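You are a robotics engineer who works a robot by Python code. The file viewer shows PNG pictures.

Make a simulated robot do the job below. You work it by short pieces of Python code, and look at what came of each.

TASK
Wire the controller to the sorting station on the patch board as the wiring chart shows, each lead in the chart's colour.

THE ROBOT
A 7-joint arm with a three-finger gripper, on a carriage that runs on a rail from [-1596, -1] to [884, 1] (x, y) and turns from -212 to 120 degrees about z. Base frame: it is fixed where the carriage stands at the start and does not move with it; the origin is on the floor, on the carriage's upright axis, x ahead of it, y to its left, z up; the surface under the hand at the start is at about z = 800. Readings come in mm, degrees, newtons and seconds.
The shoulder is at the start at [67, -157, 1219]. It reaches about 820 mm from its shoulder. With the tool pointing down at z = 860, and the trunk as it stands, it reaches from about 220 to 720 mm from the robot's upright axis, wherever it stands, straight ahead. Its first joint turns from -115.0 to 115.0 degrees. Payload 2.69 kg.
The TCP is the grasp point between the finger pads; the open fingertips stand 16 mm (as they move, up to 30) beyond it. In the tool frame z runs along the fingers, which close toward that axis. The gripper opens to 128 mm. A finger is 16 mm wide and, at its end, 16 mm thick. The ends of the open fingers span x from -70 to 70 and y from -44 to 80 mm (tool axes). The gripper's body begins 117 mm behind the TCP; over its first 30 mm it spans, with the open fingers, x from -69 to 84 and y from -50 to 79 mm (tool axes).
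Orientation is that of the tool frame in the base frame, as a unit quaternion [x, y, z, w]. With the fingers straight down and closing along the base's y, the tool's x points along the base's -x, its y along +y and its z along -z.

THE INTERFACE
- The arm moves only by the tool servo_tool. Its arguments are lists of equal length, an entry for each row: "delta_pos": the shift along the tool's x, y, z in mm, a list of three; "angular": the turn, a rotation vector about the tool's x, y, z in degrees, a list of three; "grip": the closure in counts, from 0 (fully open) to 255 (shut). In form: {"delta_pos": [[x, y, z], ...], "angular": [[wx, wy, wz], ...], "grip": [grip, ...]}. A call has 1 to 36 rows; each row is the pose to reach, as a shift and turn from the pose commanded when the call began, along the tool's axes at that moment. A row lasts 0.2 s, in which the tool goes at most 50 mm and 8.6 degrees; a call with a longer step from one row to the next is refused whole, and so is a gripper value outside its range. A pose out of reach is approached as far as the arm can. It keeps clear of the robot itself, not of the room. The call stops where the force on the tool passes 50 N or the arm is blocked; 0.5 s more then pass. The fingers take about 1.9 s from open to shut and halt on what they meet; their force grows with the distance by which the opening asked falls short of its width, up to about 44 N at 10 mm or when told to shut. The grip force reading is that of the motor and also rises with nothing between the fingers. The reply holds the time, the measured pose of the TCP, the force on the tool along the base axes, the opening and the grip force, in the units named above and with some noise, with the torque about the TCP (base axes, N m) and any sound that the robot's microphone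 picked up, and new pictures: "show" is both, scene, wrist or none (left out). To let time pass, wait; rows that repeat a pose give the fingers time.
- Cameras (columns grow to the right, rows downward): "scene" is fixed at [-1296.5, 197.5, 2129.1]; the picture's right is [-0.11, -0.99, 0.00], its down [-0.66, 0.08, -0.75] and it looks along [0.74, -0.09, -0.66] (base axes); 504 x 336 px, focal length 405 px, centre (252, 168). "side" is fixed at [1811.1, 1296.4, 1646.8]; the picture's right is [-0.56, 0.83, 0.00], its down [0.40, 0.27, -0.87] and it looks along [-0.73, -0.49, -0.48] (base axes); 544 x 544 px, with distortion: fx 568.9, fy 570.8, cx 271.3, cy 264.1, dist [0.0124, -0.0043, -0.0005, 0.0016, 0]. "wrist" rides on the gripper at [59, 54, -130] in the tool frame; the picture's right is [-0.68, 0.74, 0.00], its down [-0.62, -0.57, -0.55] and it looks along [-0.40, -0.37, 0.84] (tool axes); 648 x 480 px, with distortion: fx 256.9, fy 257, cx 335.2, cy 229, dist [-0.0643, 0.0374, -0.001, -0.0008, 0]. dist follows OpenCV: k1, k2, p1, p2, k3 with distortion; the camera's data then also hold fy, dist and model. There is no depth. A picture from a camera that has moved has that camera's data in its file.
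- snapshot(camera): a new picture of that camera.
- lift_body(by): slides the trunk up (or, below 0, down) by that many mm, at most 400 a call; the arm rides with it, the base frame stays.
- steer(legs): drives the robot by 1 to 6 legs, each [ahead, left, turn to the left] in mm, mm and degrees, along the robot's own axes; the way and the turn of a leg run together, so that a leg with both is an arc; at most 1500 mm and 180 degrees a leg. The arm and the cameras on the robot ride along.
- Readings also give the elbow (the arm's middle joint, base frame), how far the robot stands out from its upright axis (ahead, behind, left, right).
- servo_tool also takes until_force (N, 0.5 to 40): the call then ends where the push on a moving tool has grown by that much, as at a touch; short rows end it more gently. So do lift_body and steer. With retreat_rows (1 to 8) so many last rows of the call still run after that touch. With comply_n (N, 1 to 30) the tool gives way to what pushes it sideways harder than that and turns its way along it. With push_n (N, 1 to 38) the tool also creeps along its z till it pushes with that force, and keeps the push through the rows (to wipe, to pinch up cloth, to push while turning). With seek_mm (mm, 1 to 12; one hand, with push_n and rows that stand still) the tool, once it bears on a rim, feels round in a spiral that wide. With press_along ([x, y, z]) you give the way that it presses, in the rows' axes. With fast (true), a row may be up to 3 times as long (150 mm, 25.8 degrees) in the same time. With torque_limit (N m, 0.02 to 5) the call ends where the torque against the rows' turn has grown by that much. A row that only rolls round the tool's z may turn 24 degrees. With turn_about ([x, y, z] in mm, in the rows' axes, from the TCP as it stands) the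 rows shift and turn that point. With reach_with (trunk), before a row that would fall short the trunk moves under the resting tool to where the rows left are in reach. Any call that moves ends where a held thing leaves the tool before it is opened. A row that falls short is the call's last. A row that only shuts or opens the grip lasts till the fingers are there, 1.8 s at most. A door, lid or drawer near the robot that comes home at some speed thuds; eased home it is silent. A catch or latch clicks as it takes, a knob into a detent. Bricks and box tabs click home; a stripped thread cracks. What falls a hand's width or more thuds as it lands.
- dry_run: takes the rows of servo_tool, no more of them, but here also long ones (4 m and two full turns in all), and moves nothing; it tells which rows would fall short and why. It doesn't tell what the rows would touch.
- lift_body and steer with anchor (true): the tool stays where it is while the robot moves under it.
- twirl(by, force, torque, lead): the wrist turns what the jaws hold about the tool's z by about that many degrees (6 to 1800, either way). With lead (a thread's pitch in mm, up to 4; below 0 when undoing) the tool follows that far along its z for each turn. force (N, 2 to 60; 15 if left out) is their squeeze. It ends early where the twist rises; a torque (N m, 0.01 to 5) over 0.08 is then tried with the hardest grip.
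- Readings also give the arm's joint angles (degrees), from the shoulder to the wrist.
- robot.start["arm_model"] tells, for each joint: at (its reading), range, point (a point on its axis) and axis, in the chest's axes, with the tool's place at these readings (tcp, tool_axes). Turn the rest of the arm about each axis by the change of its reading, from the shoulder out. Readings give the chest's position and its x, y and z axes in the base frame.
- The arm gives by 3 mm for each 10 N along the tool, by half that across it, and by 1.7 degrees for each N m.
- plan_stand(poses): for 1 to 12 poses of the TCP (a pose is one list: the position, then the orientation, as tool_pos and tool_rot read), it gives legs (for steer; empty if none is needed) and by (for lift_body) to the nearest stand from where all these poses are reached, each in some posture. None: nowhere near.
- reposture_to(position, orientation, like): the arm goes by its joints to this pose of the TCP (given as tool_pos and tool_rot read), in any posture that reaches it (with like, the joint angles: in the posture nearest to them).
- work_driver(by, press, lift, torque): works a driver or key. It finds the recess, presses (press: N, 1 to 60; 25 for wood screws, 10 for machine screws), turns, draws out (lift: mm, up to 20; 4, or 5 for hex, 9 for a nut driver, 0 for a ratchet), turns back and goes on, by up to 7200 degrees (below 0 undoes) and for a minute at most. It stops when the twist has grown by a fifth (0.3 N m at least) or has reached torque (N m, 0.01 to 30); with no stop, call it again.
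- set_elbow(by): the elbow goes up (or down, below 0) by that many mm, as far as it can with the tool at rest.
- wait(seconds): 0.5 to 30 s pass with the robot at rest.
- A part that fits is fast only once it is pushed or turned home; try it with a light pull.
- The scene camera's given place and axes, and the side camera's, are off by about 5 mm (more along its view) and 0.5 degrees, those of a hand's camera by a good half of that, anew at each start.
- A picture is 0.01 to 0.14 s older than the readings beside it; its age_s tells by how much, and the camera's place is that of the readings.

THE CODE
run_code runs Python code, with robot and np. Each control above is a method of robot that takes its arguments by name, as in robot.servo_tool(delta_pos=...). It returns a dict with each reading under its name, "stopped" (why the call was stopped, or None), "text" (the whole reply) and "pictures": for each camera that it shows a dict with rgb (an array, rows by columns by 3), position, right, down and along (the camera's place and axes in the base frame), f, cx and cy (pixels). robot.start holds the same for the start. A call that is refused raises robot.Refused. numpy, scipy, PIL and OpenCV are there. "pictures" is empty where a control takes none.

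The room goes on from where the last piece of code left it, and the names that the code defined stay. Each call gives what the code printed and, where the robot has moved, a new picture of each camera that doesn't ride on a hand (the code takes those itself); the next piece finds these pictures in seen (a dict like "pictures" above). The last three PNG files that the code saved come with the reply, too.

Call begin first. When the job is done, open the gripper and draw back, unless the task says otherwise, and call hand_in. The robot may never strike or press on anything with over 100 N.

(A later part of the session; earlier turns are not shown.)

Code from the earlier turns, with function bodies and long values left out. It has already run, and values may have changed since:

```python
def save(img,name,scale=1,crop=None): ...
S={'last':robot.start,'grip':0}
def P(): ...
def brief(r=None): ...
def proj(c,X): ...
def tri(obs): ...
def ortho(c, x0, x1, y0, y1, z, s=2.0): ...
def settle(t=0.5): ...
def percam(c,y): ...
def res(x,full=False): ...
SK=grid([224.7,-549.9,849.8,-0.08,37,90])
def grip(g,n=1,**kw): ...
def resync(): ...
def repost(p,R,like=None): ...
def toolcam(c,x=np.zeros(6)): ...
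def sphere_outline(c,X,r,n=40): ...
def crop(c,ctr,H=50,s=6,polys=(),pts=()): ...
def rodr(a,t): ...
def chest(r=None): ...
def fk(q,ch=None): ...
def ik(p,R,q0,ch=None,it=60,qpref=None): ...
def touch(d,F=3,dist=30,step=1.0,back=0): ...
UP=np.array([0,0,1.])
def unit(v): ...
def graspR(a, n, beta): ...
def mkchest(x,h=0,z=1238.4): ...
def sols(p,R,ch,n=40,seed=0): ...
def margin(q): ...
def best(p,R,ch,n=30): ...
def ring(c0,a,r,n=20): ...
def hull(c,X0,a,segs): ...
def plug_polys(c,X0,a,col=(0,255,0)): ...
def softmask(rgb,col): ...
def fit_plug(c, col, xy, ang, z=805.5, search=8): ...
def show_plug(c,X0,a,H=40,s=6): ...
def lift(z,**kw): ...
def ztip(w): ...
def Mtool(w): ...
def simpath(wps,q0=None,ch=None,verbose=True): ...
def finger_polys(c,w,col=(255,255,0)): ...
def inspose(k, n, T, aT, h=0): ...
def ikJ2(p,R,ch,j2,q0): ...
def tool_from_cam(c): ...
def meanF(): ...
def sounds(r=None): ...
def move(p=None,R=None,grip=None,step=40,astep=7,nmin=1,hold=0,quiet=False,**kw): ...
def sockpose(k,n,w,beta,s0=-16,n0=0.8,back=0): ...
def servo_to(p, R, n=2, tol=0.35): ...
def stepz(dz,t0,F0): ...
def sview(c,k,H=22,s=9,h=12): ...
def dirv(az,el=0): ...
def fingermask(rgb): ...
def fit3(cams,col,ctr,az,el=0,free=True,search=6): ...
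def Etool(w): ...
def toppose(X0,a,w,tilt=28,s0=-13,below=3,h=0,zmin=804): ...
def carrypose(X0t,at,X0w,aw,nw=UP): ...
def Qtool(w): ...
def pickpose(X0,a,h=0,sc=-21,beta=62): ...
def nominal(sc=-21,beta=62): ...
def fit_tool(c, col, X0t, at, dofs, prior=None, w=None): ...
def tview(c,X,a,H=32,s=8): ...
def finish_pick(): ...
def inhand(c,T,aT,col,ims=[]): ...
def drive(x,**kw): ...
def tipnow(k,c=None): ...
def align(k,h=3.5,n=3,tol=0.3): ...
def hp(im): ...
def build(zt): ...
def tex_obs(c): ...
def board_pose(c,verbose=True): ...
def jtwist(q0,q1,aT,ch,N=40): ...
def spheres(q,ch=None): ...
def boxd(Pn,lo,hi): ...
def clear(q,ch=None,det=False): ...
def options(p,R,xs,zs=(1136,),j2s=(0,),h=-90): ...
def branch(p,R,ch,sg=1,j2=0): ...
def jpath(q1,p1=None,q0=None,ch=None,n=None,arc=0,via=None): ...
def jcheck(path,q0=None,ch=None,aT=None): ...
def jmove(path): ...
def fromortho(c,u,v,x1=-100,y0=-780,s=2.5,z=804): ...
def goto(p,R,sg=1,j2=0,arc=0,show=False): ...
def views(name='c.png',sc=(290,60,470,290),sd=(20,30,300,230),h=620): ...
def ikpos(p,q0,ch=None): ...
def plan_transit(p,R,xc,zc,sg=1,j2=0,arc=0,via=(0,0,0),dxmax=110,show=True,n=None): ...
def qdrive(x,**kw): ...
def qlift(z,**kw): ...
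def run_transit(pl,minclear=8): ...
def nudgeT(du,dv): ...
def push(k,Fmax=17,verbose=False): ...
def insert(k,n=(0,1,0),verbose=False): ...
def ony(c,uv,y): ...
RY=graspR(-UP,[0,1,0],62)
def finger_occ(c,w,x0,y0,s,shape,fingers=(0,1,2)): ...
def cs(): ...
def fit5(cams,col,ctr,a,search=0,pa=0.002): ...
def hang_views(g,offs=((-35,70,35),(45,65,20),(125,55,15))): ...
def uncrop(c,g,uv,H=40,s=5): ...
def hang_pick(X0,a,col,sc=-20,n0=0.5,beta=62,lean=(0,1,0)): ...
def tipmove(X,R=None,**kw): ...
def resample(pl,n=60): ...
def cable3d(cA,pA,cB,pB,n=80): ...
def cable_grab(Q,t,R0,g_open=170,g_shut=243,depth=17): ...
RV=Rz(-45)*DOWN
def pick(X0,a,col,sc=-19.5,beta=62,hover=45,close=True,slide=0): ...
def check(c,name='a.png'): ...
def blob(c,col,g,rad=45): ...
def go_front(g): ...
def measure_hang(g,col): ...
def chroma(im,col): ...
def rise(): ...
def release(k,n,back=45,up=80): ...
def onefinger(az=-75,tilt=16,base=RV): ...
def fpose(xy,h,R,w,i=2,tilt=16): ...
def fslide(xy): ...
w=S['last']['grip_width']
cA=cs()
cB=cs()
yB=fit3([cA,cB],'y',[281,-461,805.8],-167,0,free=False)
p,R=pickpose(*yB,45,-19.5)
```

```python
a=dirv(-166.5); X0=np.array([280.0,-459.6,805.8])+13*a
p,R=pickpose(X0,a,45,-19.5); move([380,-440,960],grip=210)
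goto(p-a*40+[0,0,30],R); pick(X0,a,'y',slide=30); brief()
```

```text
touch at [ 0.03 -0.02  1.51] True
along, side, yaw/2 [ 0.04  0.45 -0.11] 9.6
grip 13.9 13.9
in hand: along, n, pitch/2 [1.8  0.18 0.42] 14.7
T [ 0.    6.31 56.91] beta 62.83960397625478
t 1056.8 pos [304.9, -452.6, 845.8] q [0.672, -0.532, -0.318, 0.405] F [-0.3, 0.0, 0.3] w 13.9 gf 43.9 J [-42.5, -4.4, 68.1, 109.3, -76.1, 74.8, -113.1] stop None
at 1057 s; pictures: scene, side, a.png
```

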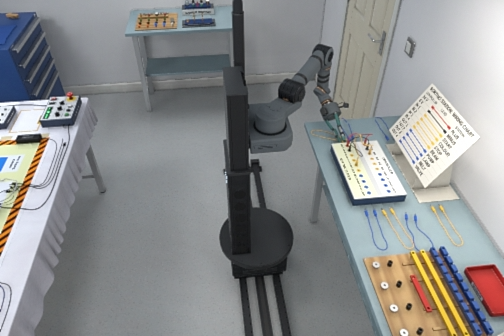

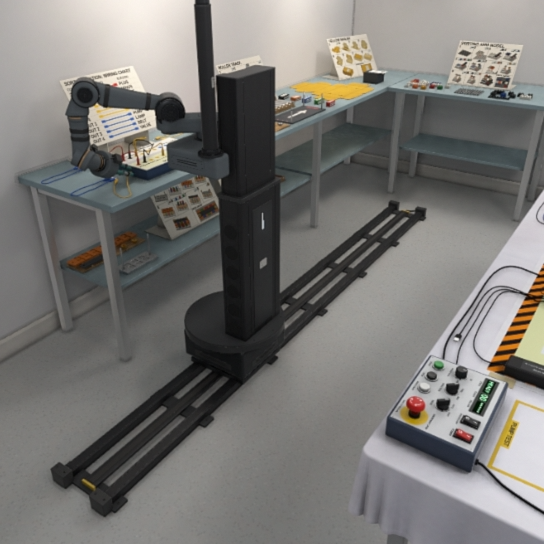

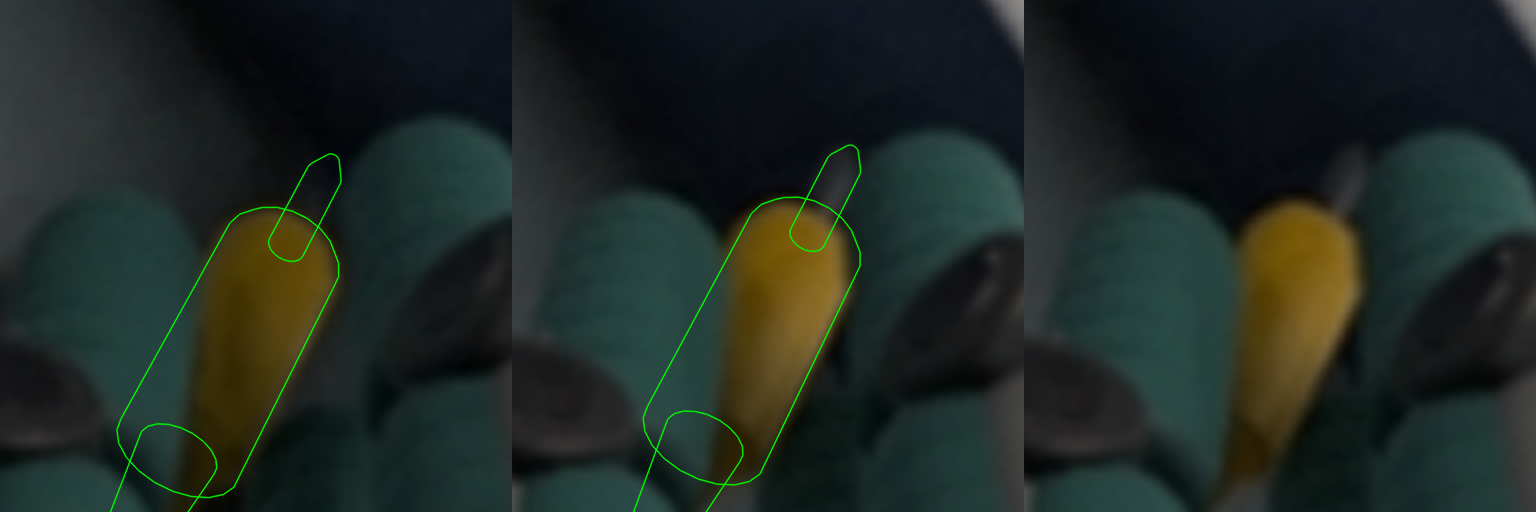

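```python
def to_front_from_right(k,liftxy):
    move([liftxy[0],liftxy[1],1060],step=25); qlift(1366); settle(1)
    xs=SK[k][0]
    R=graspR([-1,0,0],UP,62)
    pl=plan_transit(np.array([max(xs+190,150),-260,1290.]),R,max(xs-10,-50),1366,dxmax=140,show=False); run_transit(pl); settle(1)
    qlift(1100); move([xs+125,-370,1025],step=20)
    p1,R1=inspose(k,dirv(90),S['T'],S['aT'],45); p1=p1+[0,50,0]
    pl=plan_transit(p1,R1,xs-480,1070,arc=30,via=(40,0,0),show=False); print(pl['worst'],pl['lo'],pl['tw']); run_transit(pl); brief()
move(S['cp']+[40,10,30],step=15,until_force=4)
to_front_from_right(13,(380,-420))
c=board_pose(cs()); check(c); views(sd=(60,90,240,240),sc=(290,95,420,215),h=450)
```

```text
145.1433811339292 894.8143844975759 96
t 1100.9 pos [113.7, -390.1, 948.1] q [-0.002, 0.972, -0.235, 0.0] F [-0.4, 0.4, -0.4] w 13.9 gf 44.0 J [-69.4, 3.4, 26.2, 102.2, -49.6, 53.4, -14.3] stop None
board 10 60 corr [-1.29  0.21 -0.05  0.09  0.02 -0.05] rms 0.05
at 1103 s; pictures: scene, side, a.png, c.png
```

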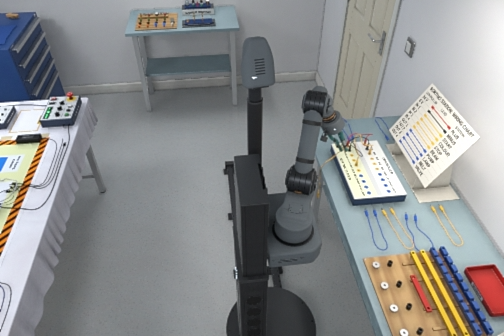

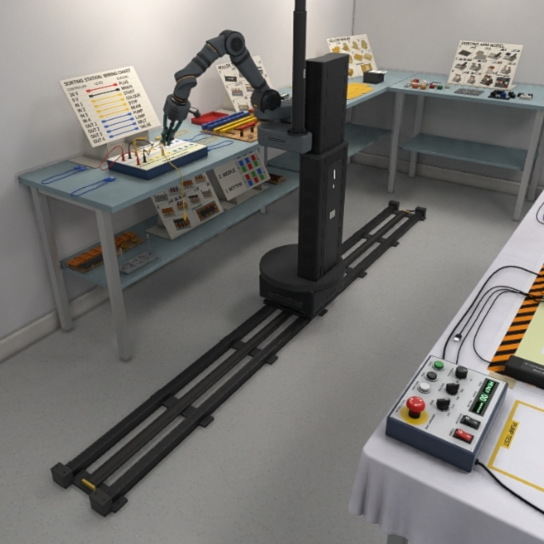

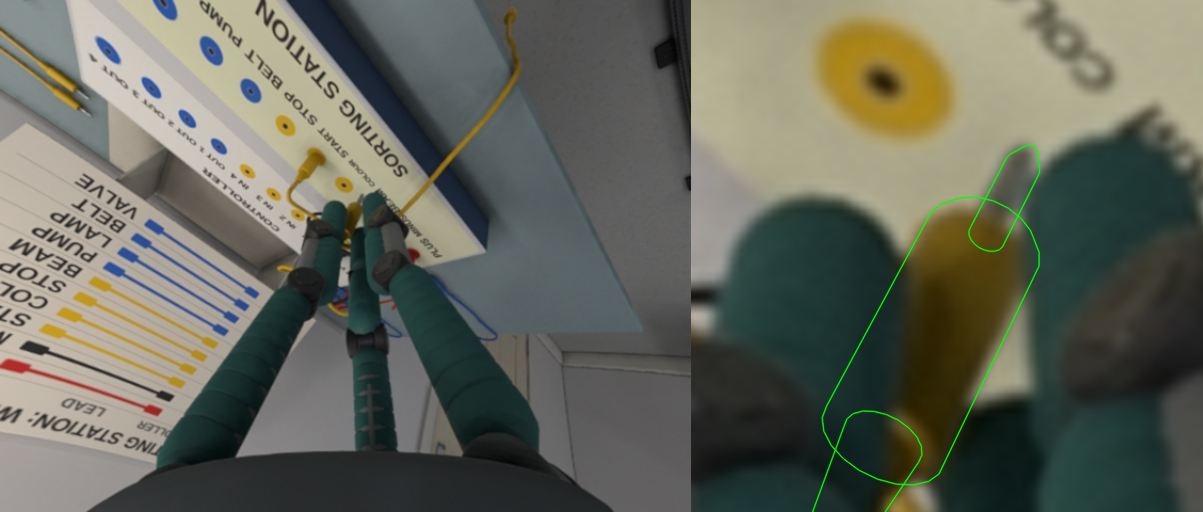

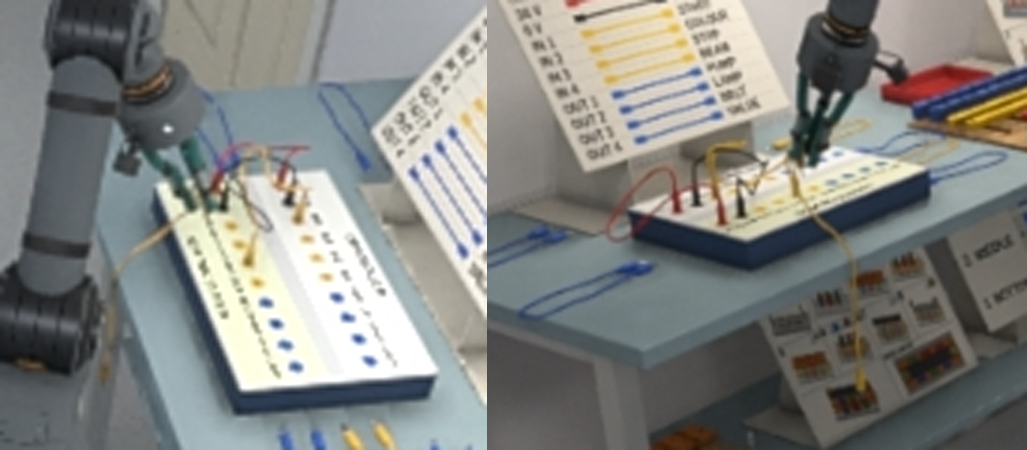

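```python
res=insert(13); print(res,S['rel']); brief()
import shutil; shutil.copy('a.png','b.png')
def find_hanging(col,xs):
    # look from in front of the table, two places
    g=np.array([xs+10,-300,640.]); go_front(g); cams=[]
    for d in ((-20,85,130),(130,85,130)):
        move(g+np.array(d),RY,step=30); cams.append(cs())
    best=None
    for dx in (-70,-35,0,35,70):
        for dz in (-25,25,70):
            gg=g+[dx,0,dz]; ob=[(c,blob(c,col,gg,25)) for c in cams]
            if any(o[1] is None for o in ob): continue
            X=tri(ob); e=sum(np.linalg.norm(proj(c,X)[0]-u) for c,u in ob)
            if -345<X[1]<-255 and 580<X[2]<760 and (best is None or e<best[0]): best=(e,X)
    print('hanging',best); S['FC']=cams
    return None if best is None else best[1]
def measure_hang(g,col):
    HV=[]
    for d in ((-15,75,50),(75,65,45),(125,65,40)):
        move(g+np.array(d),RY,step=30); settle(); HV.append(cs())
    ob=[(c,blob(c,col,g,25)) for c in HV]; ob=[o for o in ob if o[1] is not None]; g2=tri(ob)
    X,a=fit5(HV,col,g2,-UP); S['HV']=HV
    save(np.hstack([crop(k,proj(k,X-13*a)[0],40,5,plug_polys(k,X,a)) for k in HV]),'a.png'); return X,a
if res==('stop',True) and S['rel']:
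    g=find_hanging('y',SK[13][0])
    if g is not None: X0,a=measure_hang(g,'y')
```

```text
aligned [-0.03  0.77  4.22] nb 55
[  0.4   0.  -13. ] F[ 0.6 -0.8  9.1] 
[  0.4   0.1 -14.5] F[ 1.3 -0.7  9.3] ['heard: snap']
[  0.4   0.  -14.7] F[-1.1 -0.  14.6] 
[  0.4   0.  -14.7] F[-1.3  1.3 16.8] 
[  0.4  -0.1 -14.7] F[-0.1 -0.2 20.3] 
result stop snap True w 13.9
rest [ 1.26 -1.55  4.19]
('stop', True) True
t 1168.0 pos [113.9, -395.7, 968.0] q [0.002, 0.972, -0.235, 0.0] F [-1.3, -0.2, -0.5] w 22.8 gf 0.0 J [-67.7, 1.6, 24.9, 99.3, -49.0, 57.7, -18.1] stop None
hanging (np.float64(1.7809219962465015), array([ 141.42, -319.08,  603.6 ]))
fit5 ctr [ 140.04 -322.73  598.19] a [ 0.01  0.03 -1.  ] cost 173.2
at 1187 s; pictures: scene, side, b.png, a.png
```

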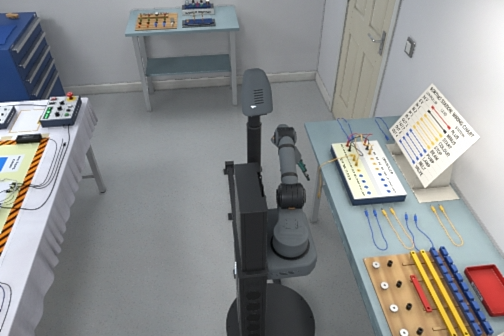

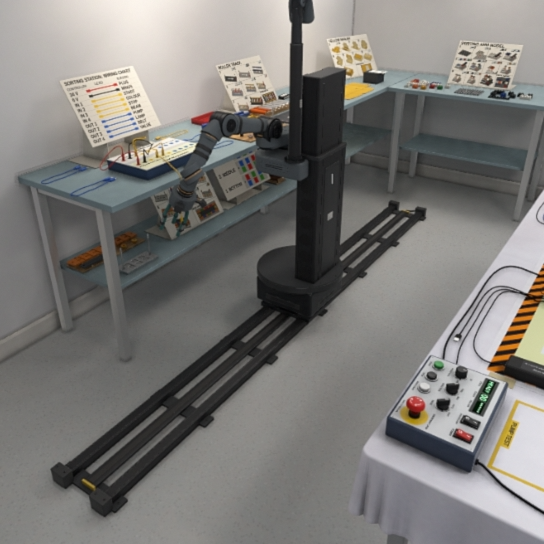

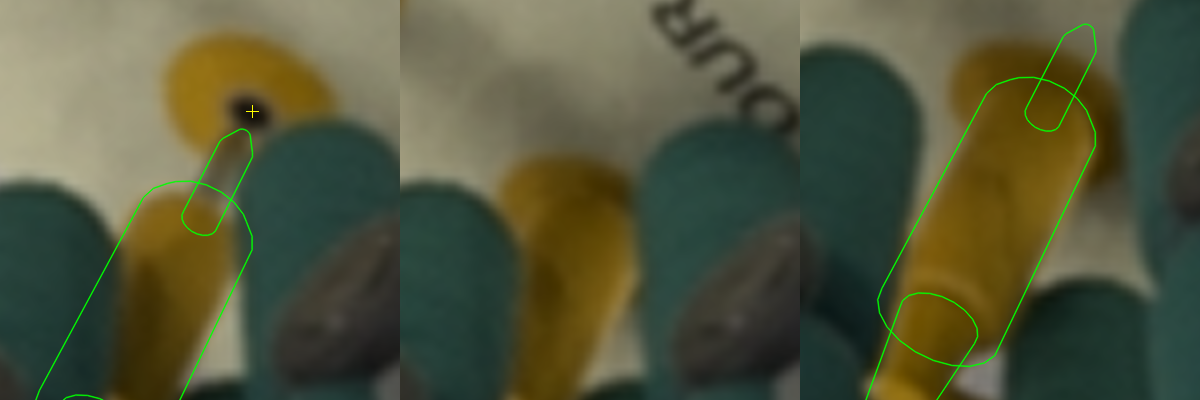

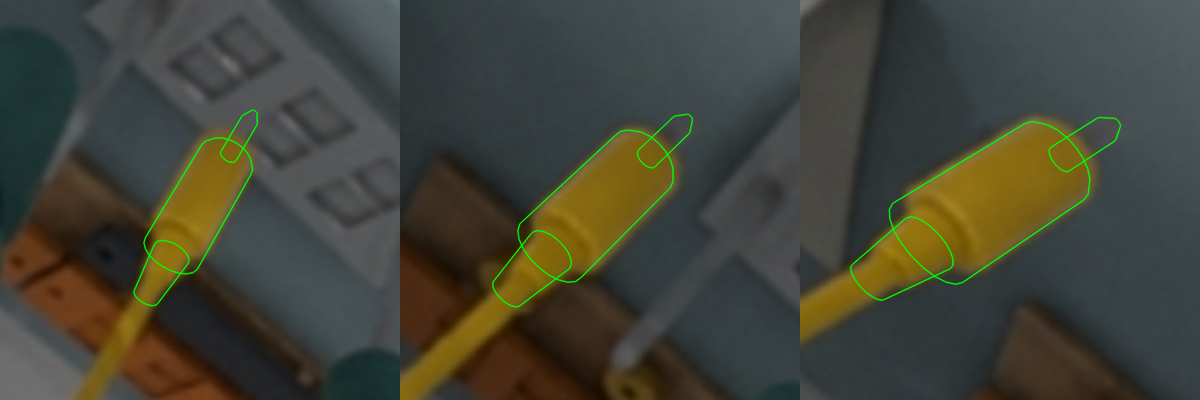

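```python
move([X0[0],-240,X0[2]+70]); c=hang_pick(X0,unit(a+np.array([0,0,-1.])),'y',sc=-19.5); brief(); shutil.copy('a.png','b.png')
def rise():
    move(S['cp']+[0,30,30],step=15,until_force=5); move([S['cp'][0],-245,S['cp'][2]+70],step=20); move([S['cp'][0],-245,max(760,S['cp'][2])]); qlift(1070); move([S['cp'][0],-265,1010],RY,step=25)
def over_to_C(kS,kC,side=1,zc=1040):
    xs,xc=SK[kS][0],SK[kC][0]
    rise(); qdrive(xc-470)
    xm=max(xs,xc)+60 if side>0 else min(xs,xc)-60
    for X in ([xm,-370,zc],[xm,-500,zc],[xc-20*side,-570,zc]):
        r=move(X,step=25,until_force=4)
        if r.get('bad') and 'held thing' not in str(r['stopped']): return False
    return True
if 12<S['last']['grip_width']<15:
    ok=over_to_C(13,3); c=board_pose(cs()); check(c); views(sd=(60,70,240,220),sc=(290,85,420,205),h=450)
```

```text
pose err [-0.93  0.03 -0.9 ]
w 13.9 44.4
in hand: along, n, pitch/2 [ 1.38  0.54 -0.27] 16.7
T [ 0.    8.72 55.11] beta 61.46459976275936
t 1199.8 pos [140.3, -303.9, 622.1] q [0.0, 0.972, -0.237, 0.002] F [0.6, -0.4, -0.1] w 13.9 gf 44.0 J [-73.7, -4.1, 55.7, 112.3, -86.9, 31.5, 56.1] stop None
board 3 23 corr [ 0.68  1.24  0.44 -0.05  0.02  0.04] rms 0.06
at 1228 s; pictures: scene, side, b.png, a.png, c.png
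```

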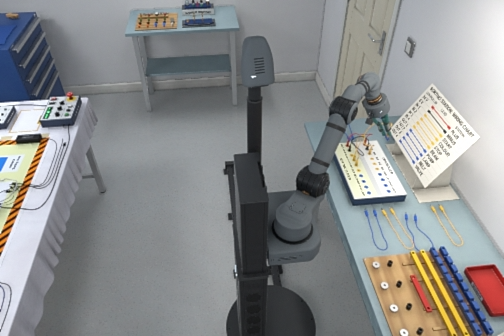

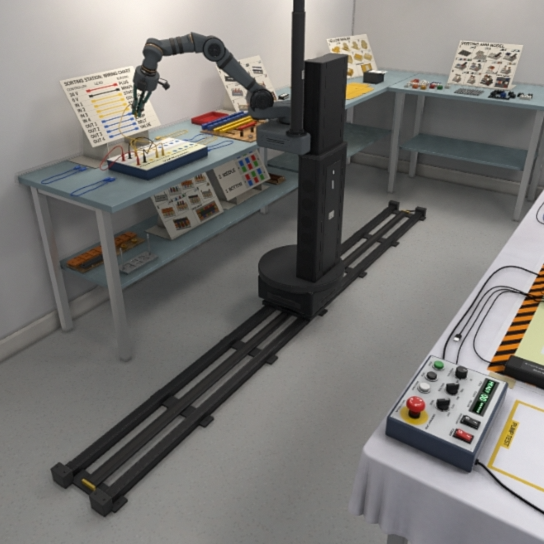

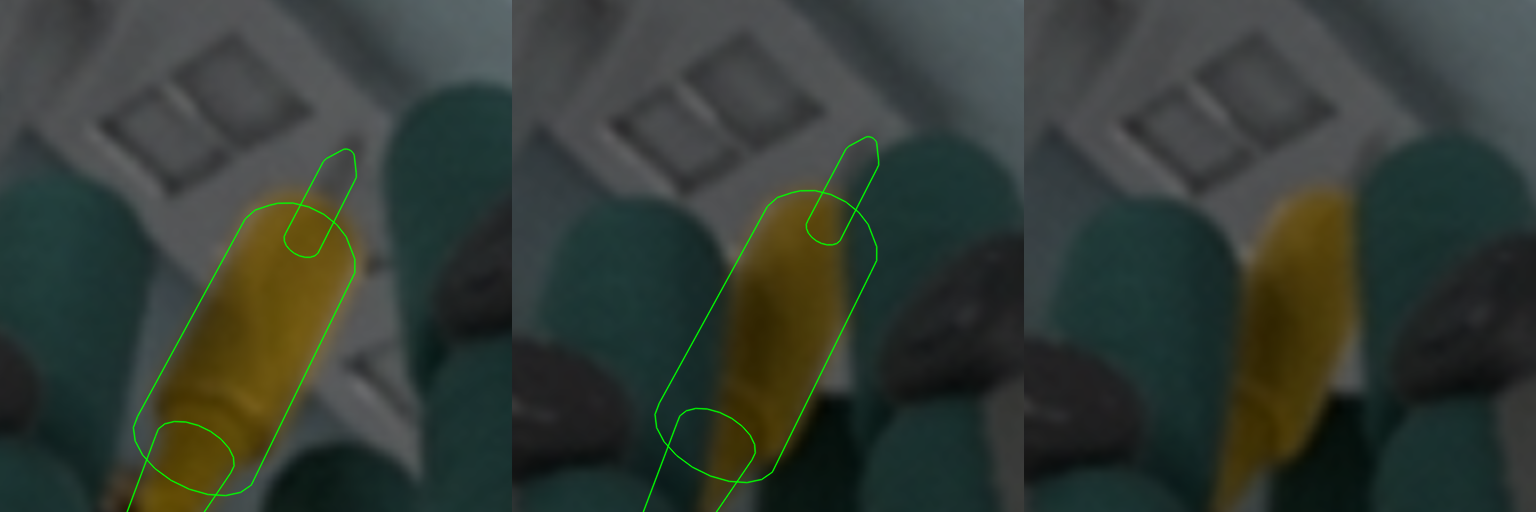

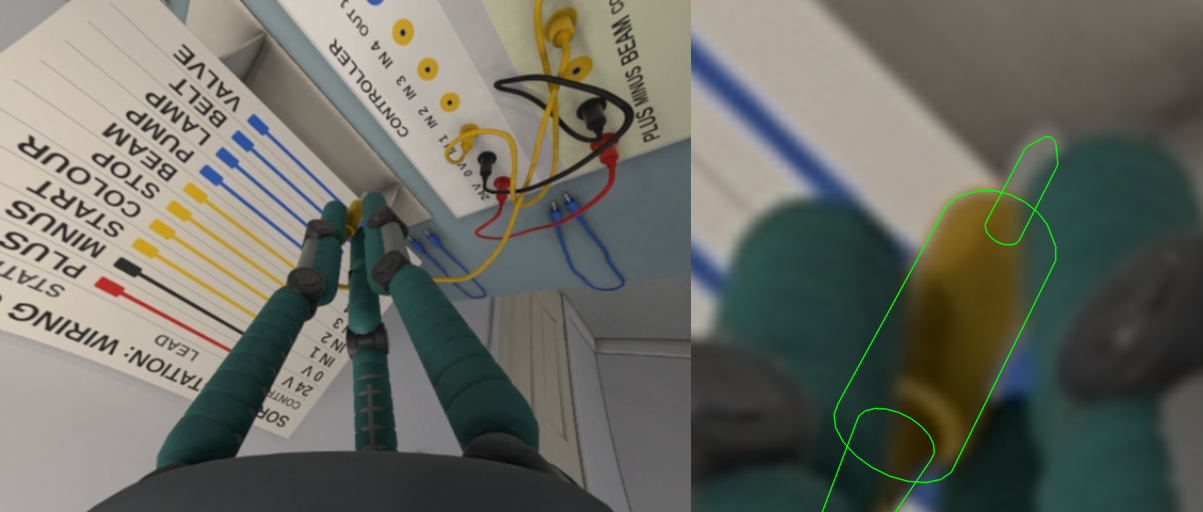

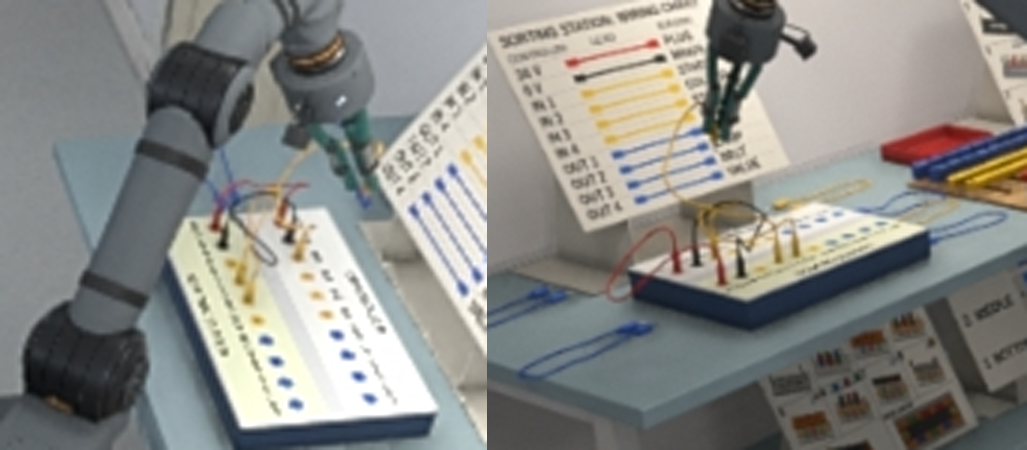

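```python
def gmove(p,R=None,**kw):
    for i in range(3):
        r=move(p,R,**kw)
        if r.get('bad') and 'held thing' in str(r['stopped']) and 12<r['grip_width']<15: continue
        return r
    return r
def down_to_C(k,side=1):
    p,R=inspose(k,[0,1,0],S['T'],S['aT'],0)
    for d,st in (([-25*side,-45,70],15),([-25*side,-40,25],12),([0,0,20],10)):
        r=gmove(p+d,R,step=st,until_force=4)
        if r.get('bad'): return False
    return True
nudgeT(-0.1,-0.6)
if down_to_C(3):
    c=board_pose(cs()); check(c,'b.png'); print(insert(3),S['rel'])
    r=move(S['cp']+[0,30,70],step=12,until_force=3); brief(); c=cs(); save(c['rgb'],'c.png',1.2)
```

```text
T [ 0.    8.66 56.44]
board 5 32 corr [-0.07  1.28 -0.16 -0.02 -0.03 -0.04] rms 0.07
aligned [-0.34  0.14  3.54] nb 31
[ 0.1 -0.6 -9.7] F[-0.1  0.8 10.6] 
[  0.2  -0.7 -13.3] F[0.4 0.6 9.4] ['heard: snap']
[  0.2  -0.8 -14.1] F[ 0.1 -0.2 10.5] 
[  0.2  -0.8 -14.1] F[-0.2 -0.1 13.5] 
[  0.2  -0.9 -14.1] F[-0.3  0.1 17.1] 
result stop snap True w 13.6
rest [ 0.84 -0.99  6.22]
('stop', True) True
t 1293.2 pos [112.4, -456.9, 1038.9] q [0.0, 0.969, -0.248, -0.002] F [1.1, 0.4, 0.4] w 22.8 gf 0.1 J [-64.9, 5.9, 23.9, 82.8, -48.1, 71.6, -39.4] stop None
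at 1294 s; pictures: scene, side, b.png, a.png, c.png
```

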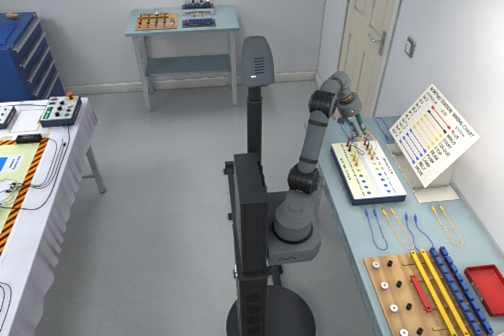

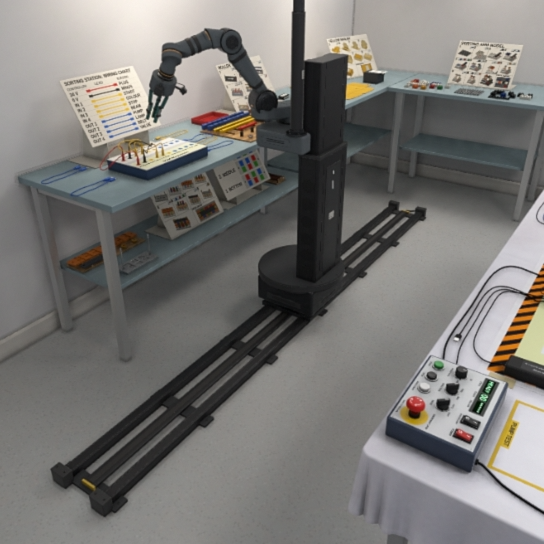

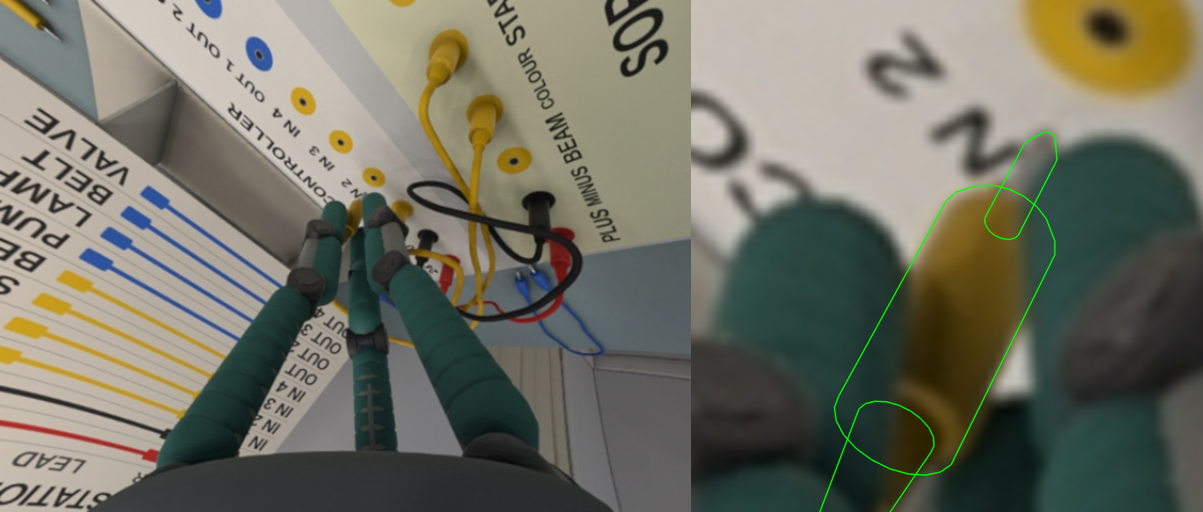

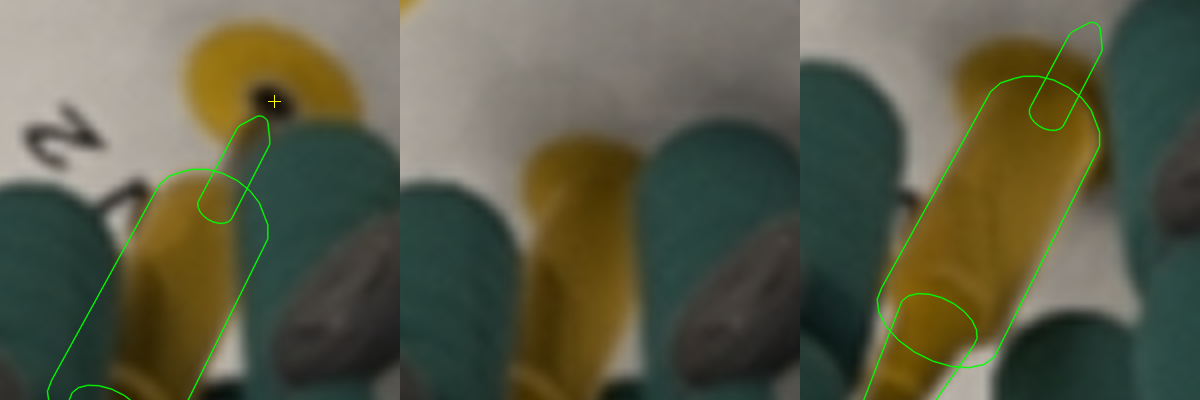

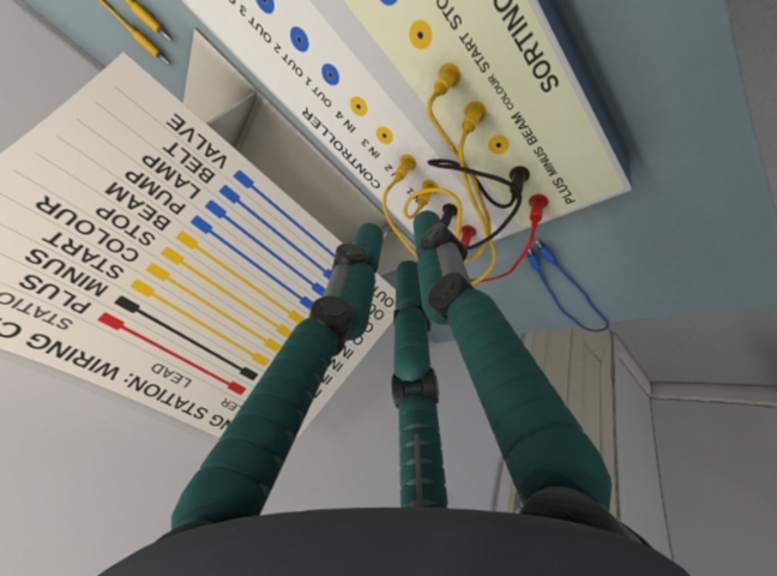

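```python
pl=plan_transit(np.array([-230,-500,1020.]),RV,-300,1136,dxmax=200,show=False); print(pl['worst'],pl['lo']); run_transit(pl)
move([-230,-510,950],grip=0); cA=cs(); move([-260,-600,950]); cB=cs(); brief()
save(np.hstack([ortho(k,-450,-120,-800,-400,805.5,2.2) for k in (cA,cB)]),'b.png')
y1=fit3([cA,cB],'y',[-191,-507,805.8],3,0,free=False); y2=fit3([cA,cB],'y',[-187,-545,805.8],3,0,free=False)
save(np.hstack([show_plug(cA,*y1),show_plug(cA,*y2)]),'a.png')
```

```text
218.94053752184558 963.5545131143225
t 1308.2 pos [-259.4, -598.5, 949.1] q [0.382, 0.924, 0.0, 0.0] F [0.4, -0.2, 0.1] w 127.8 gf 0.1 J [-5.0, 1.2, 33.0, 98.5, -15.2, 56.7, -56.1] stop None
fit ctr [-192.03 -507.92  805.8     6.09    0.  ] score 0.46
fit ctr [-187.98 -545.49  805.8     6.25    0.  ] score 0.45
at 1308 s; pictures: scene, side, b.png, a.png
```

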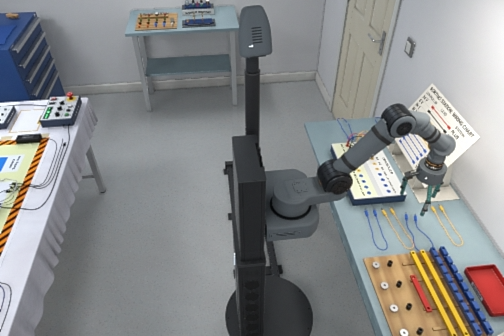

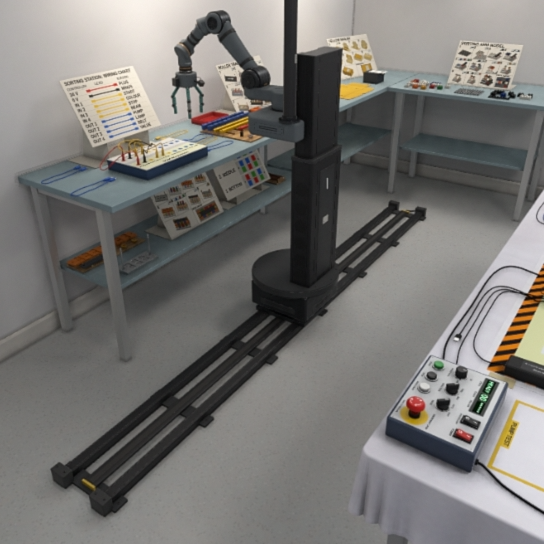

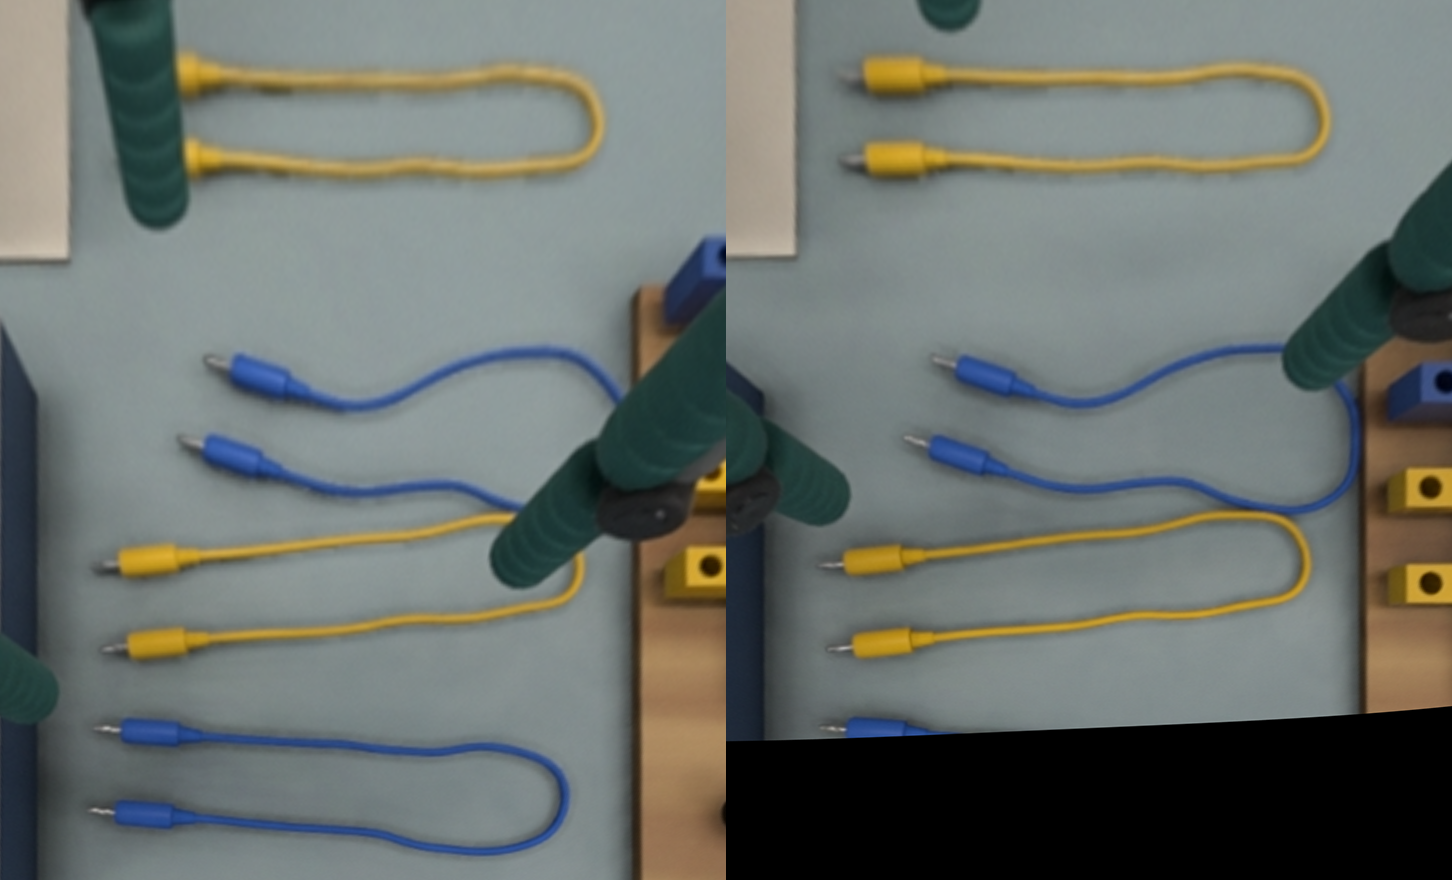

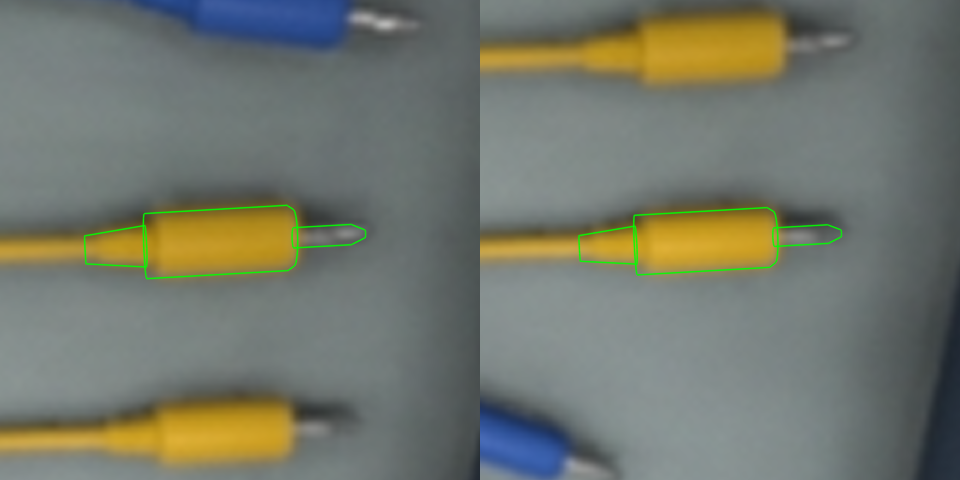

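```python
p,R=pickpose(*y1,45,-19.5)
print(options(p,R,(S['last']['chest position'][0],),(1136,)))
move([-260,-540,980],grip=210); goto(p+[-10,0,40],R); pick(*y1,'y'); brief()
```

```text
[(-300.5, 1136, [19, 0, 65, 106, 39, 78, -103], 54), (-300.5, 1136, [19, 0, 65, 106, -97, -78, 121], 54)]
touch at [1.26 1.41 1.71] True
along, side, yaw/2 [-1.21 -0.09 -0.01] 9.4
grip 13.6 13.6
in hand: along, n, pitch/2 [ 1.61 -0.92 -0.02] 10.0
T [ 0.    5.13 55.91] beta 61.95092241502138
t 1326.7 pos [-216.6, -509.9, 846.6] q [0.574, 0.638, 0.383, 0.344] F [0.5, -0.9, -0.1] w 13.6 gf 44.3 J [17.7, 1.9, 69.5, 103.1, 39.4, 77.1, -104.2] stop None
at 1327 s; pictures: scene, side, a.png
```

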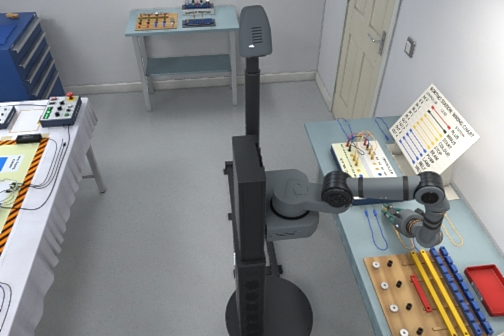

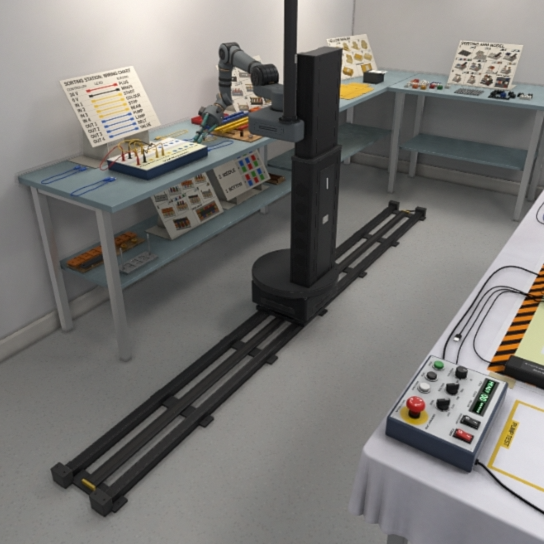

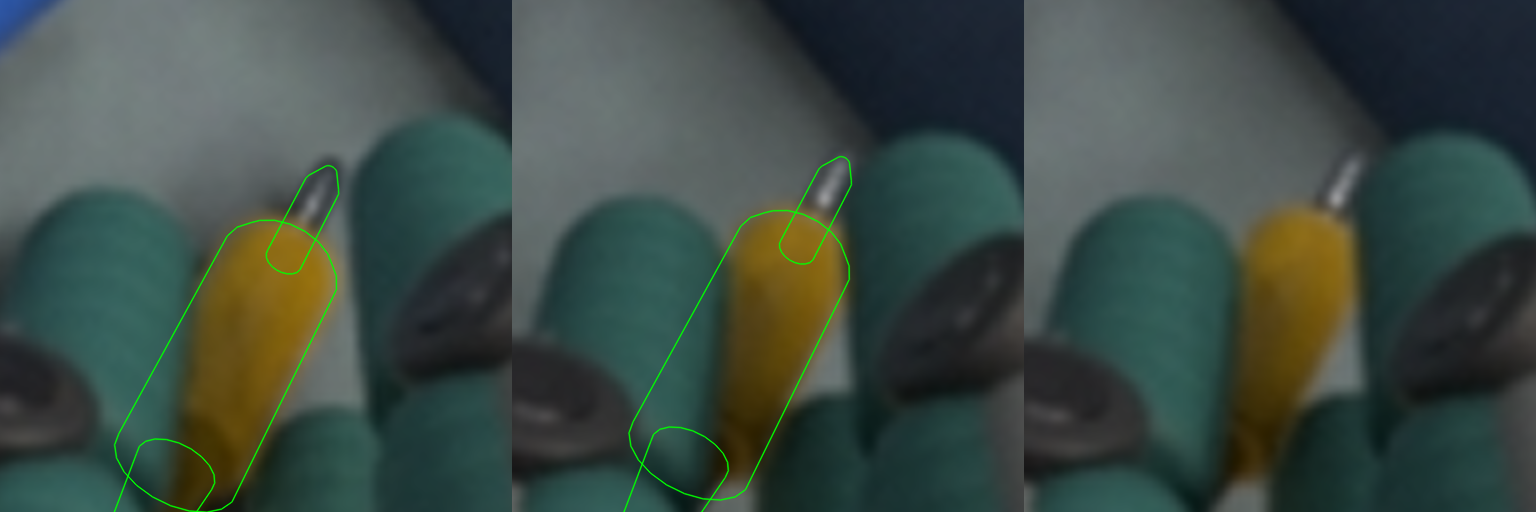

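```python
def to_front_from_left(k,liftxy,show=False):
    r=move([liftxy[0],liftxy[1],1060],step=25); qlift(1366); settle(1)
    xs=SK[k][0]
    R=graspR(-UP,[0,1,0],62)
    pl=plan_transit(np.array([xs+80,-230,1310.]),R,xs-400,1366,via=(-30,50,0),show=show); print(pl['worst'],pl['lo'],pl['tw']); run_transit(pl); settle(2)
    views('b.png',sd=(60,0,300,240),sc=(250,20,430,215),h=420)
    qlift(1070); move([xs+80,-350,1000],step=20); qdrive(xs-480)
    p1,R1=inspose(k,dirv(90),S['T'],S['aT'],45); move(p1+[0,50,0],R1,step=20); brief()
move(S['cp']+[-20,0,30],step=15,until_force=4)
to_front_from_left(15,(-250,-515),True)
c=board_pose(cs()); check(c); views(sd=(60,90,260,240),sc=(290,95,420,215),h=450)
```

```text
-315 1364 [  1.  -1.  14. 117.   2.  94. -68.] [-180. -406. 1293.] a [ 0.78  0.49 -0.38] z [ 0.5   0.4  -0.77] clear 262 tipz 1254 tw 4
-330 1365 [-34.  -1.  -0. 120. -16.  88. -49.] [ -95. -322. 1299.] a [ 0.28  0.61 -0.74] z [ 0.01  0.27 -0.96] clear 288 tipz 1245 tw -11
-345 1365 [-67.  -0.   1. 115. -34.  81. -30.] [   5. -264. 1304.] a [-0.03  0.34 -0.94] z [-0.14 -0.13 -0.98] clear 409 tipz 1242 tw -31
-360 1366 [-85.   0.  14. 104. -52.  74. -10.] [ 120. -230. 1310.] a [ 0.  0. -1.] z [ 0.   -0.47 -0.88] clear 522 tipz 1249 tw -44
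262.06904350904995 1242.487333643907 -44
t 1363.8 pos [39.4, -386.3, 947.3] q [-0.001, 0.97, -0.242, 0.001] F [-0.6, -1.0, 0.1] w 13.6 gf 43.7 J [-69.5, 2.6, 25.9, 103.7, -51.4, 52.5, -11.3] stop None
board 10 52 corr [ 0.15 -0.45 -0.27  0.07 -0.08  0.07] rms 0.04
at 1366 s; pictures: scene, side, b.png, a.png, c.png
```

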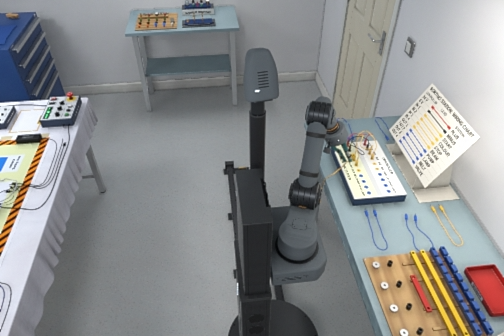

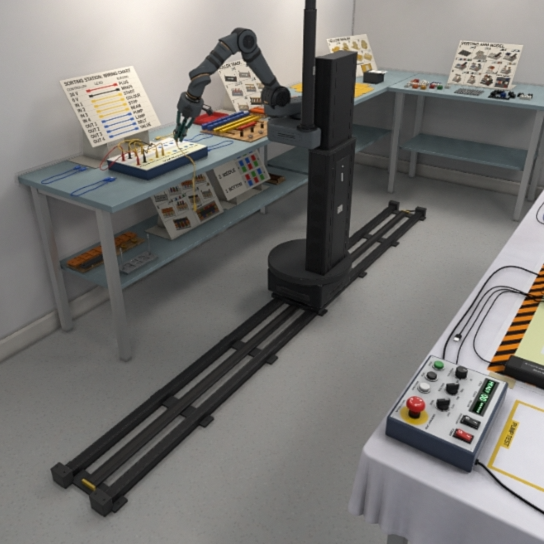

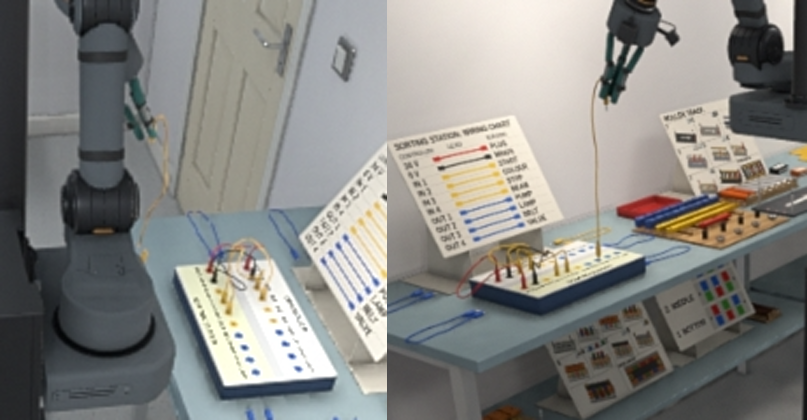

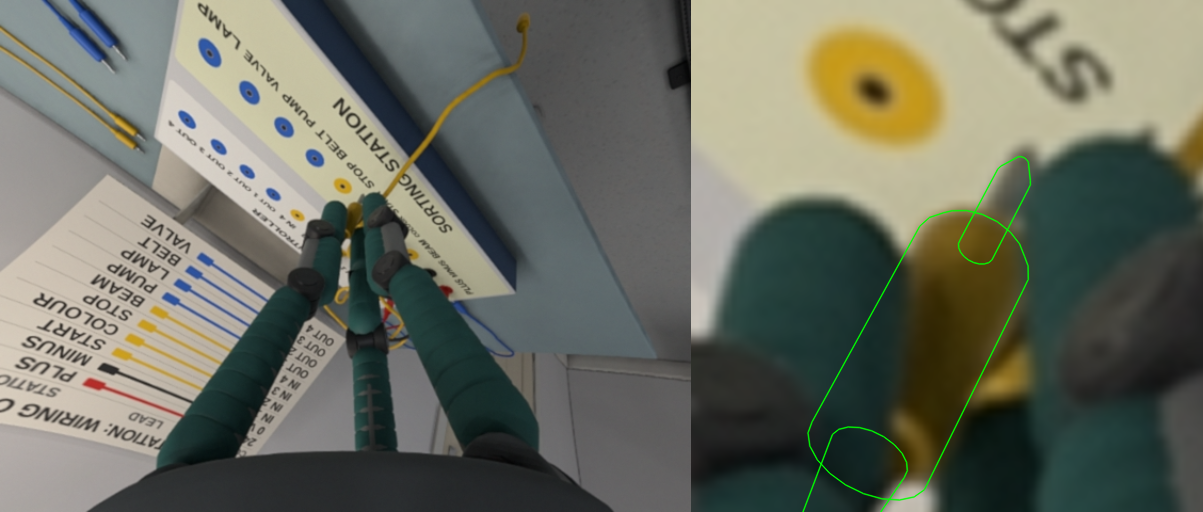

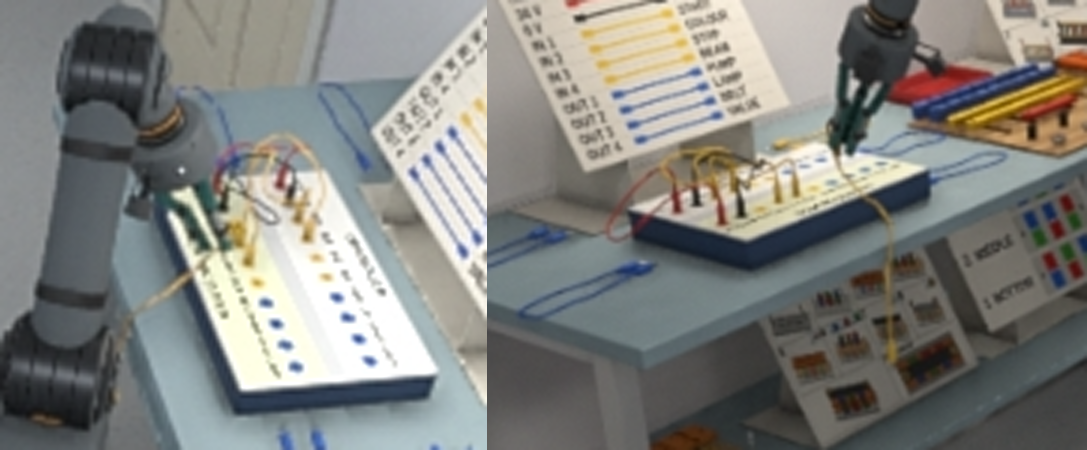

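```python
nudgeT(0.3,-0.5)
def S_and_find(k,col):
    res=insert(k); print(res,S.get('rel')); shutil.copy('a.png','b.png')
    if res==('stop',True) and S['rel']:
        g=find_hanging(col,SK[k][0])
        if g is not None: return measure_hang(g,col)
    return None,None
X0,a=S_and_find(15,'y')
```

```text
T [ 0.    5.46 56.39]
aligned [0.01 0.16 3.83] nb 57
[ 0.6 -0.7 -9.9] F[-0.4 -0.8 12. ] 
[  0.5  -0.8 -13.7] F[-1.2  0.4  9. ] ['heard: snap']
[  0.6  -0.8 -13.9] F[-0.1 -1.  12. ] 
[  0.6  -0.8 -13.9] F[-0.9  0.1 16.6] 
[  0.6  -0.9 -13.9] F[-0.8  1.  20.2] 
result stop snap True w 13.9
rest [-0.71 -1.55  4.21]
('stop', True) True
hanging (np.float64(0.3832922067400616), array([  62.26, -298.46,  638.86]))
fit5 ctr [  63.24 -299.19  648.51] a [-0.01 -0.06 -1.  ] cost 126.1
at 1447 s; pictures: scene, side, b.png, a.png
```

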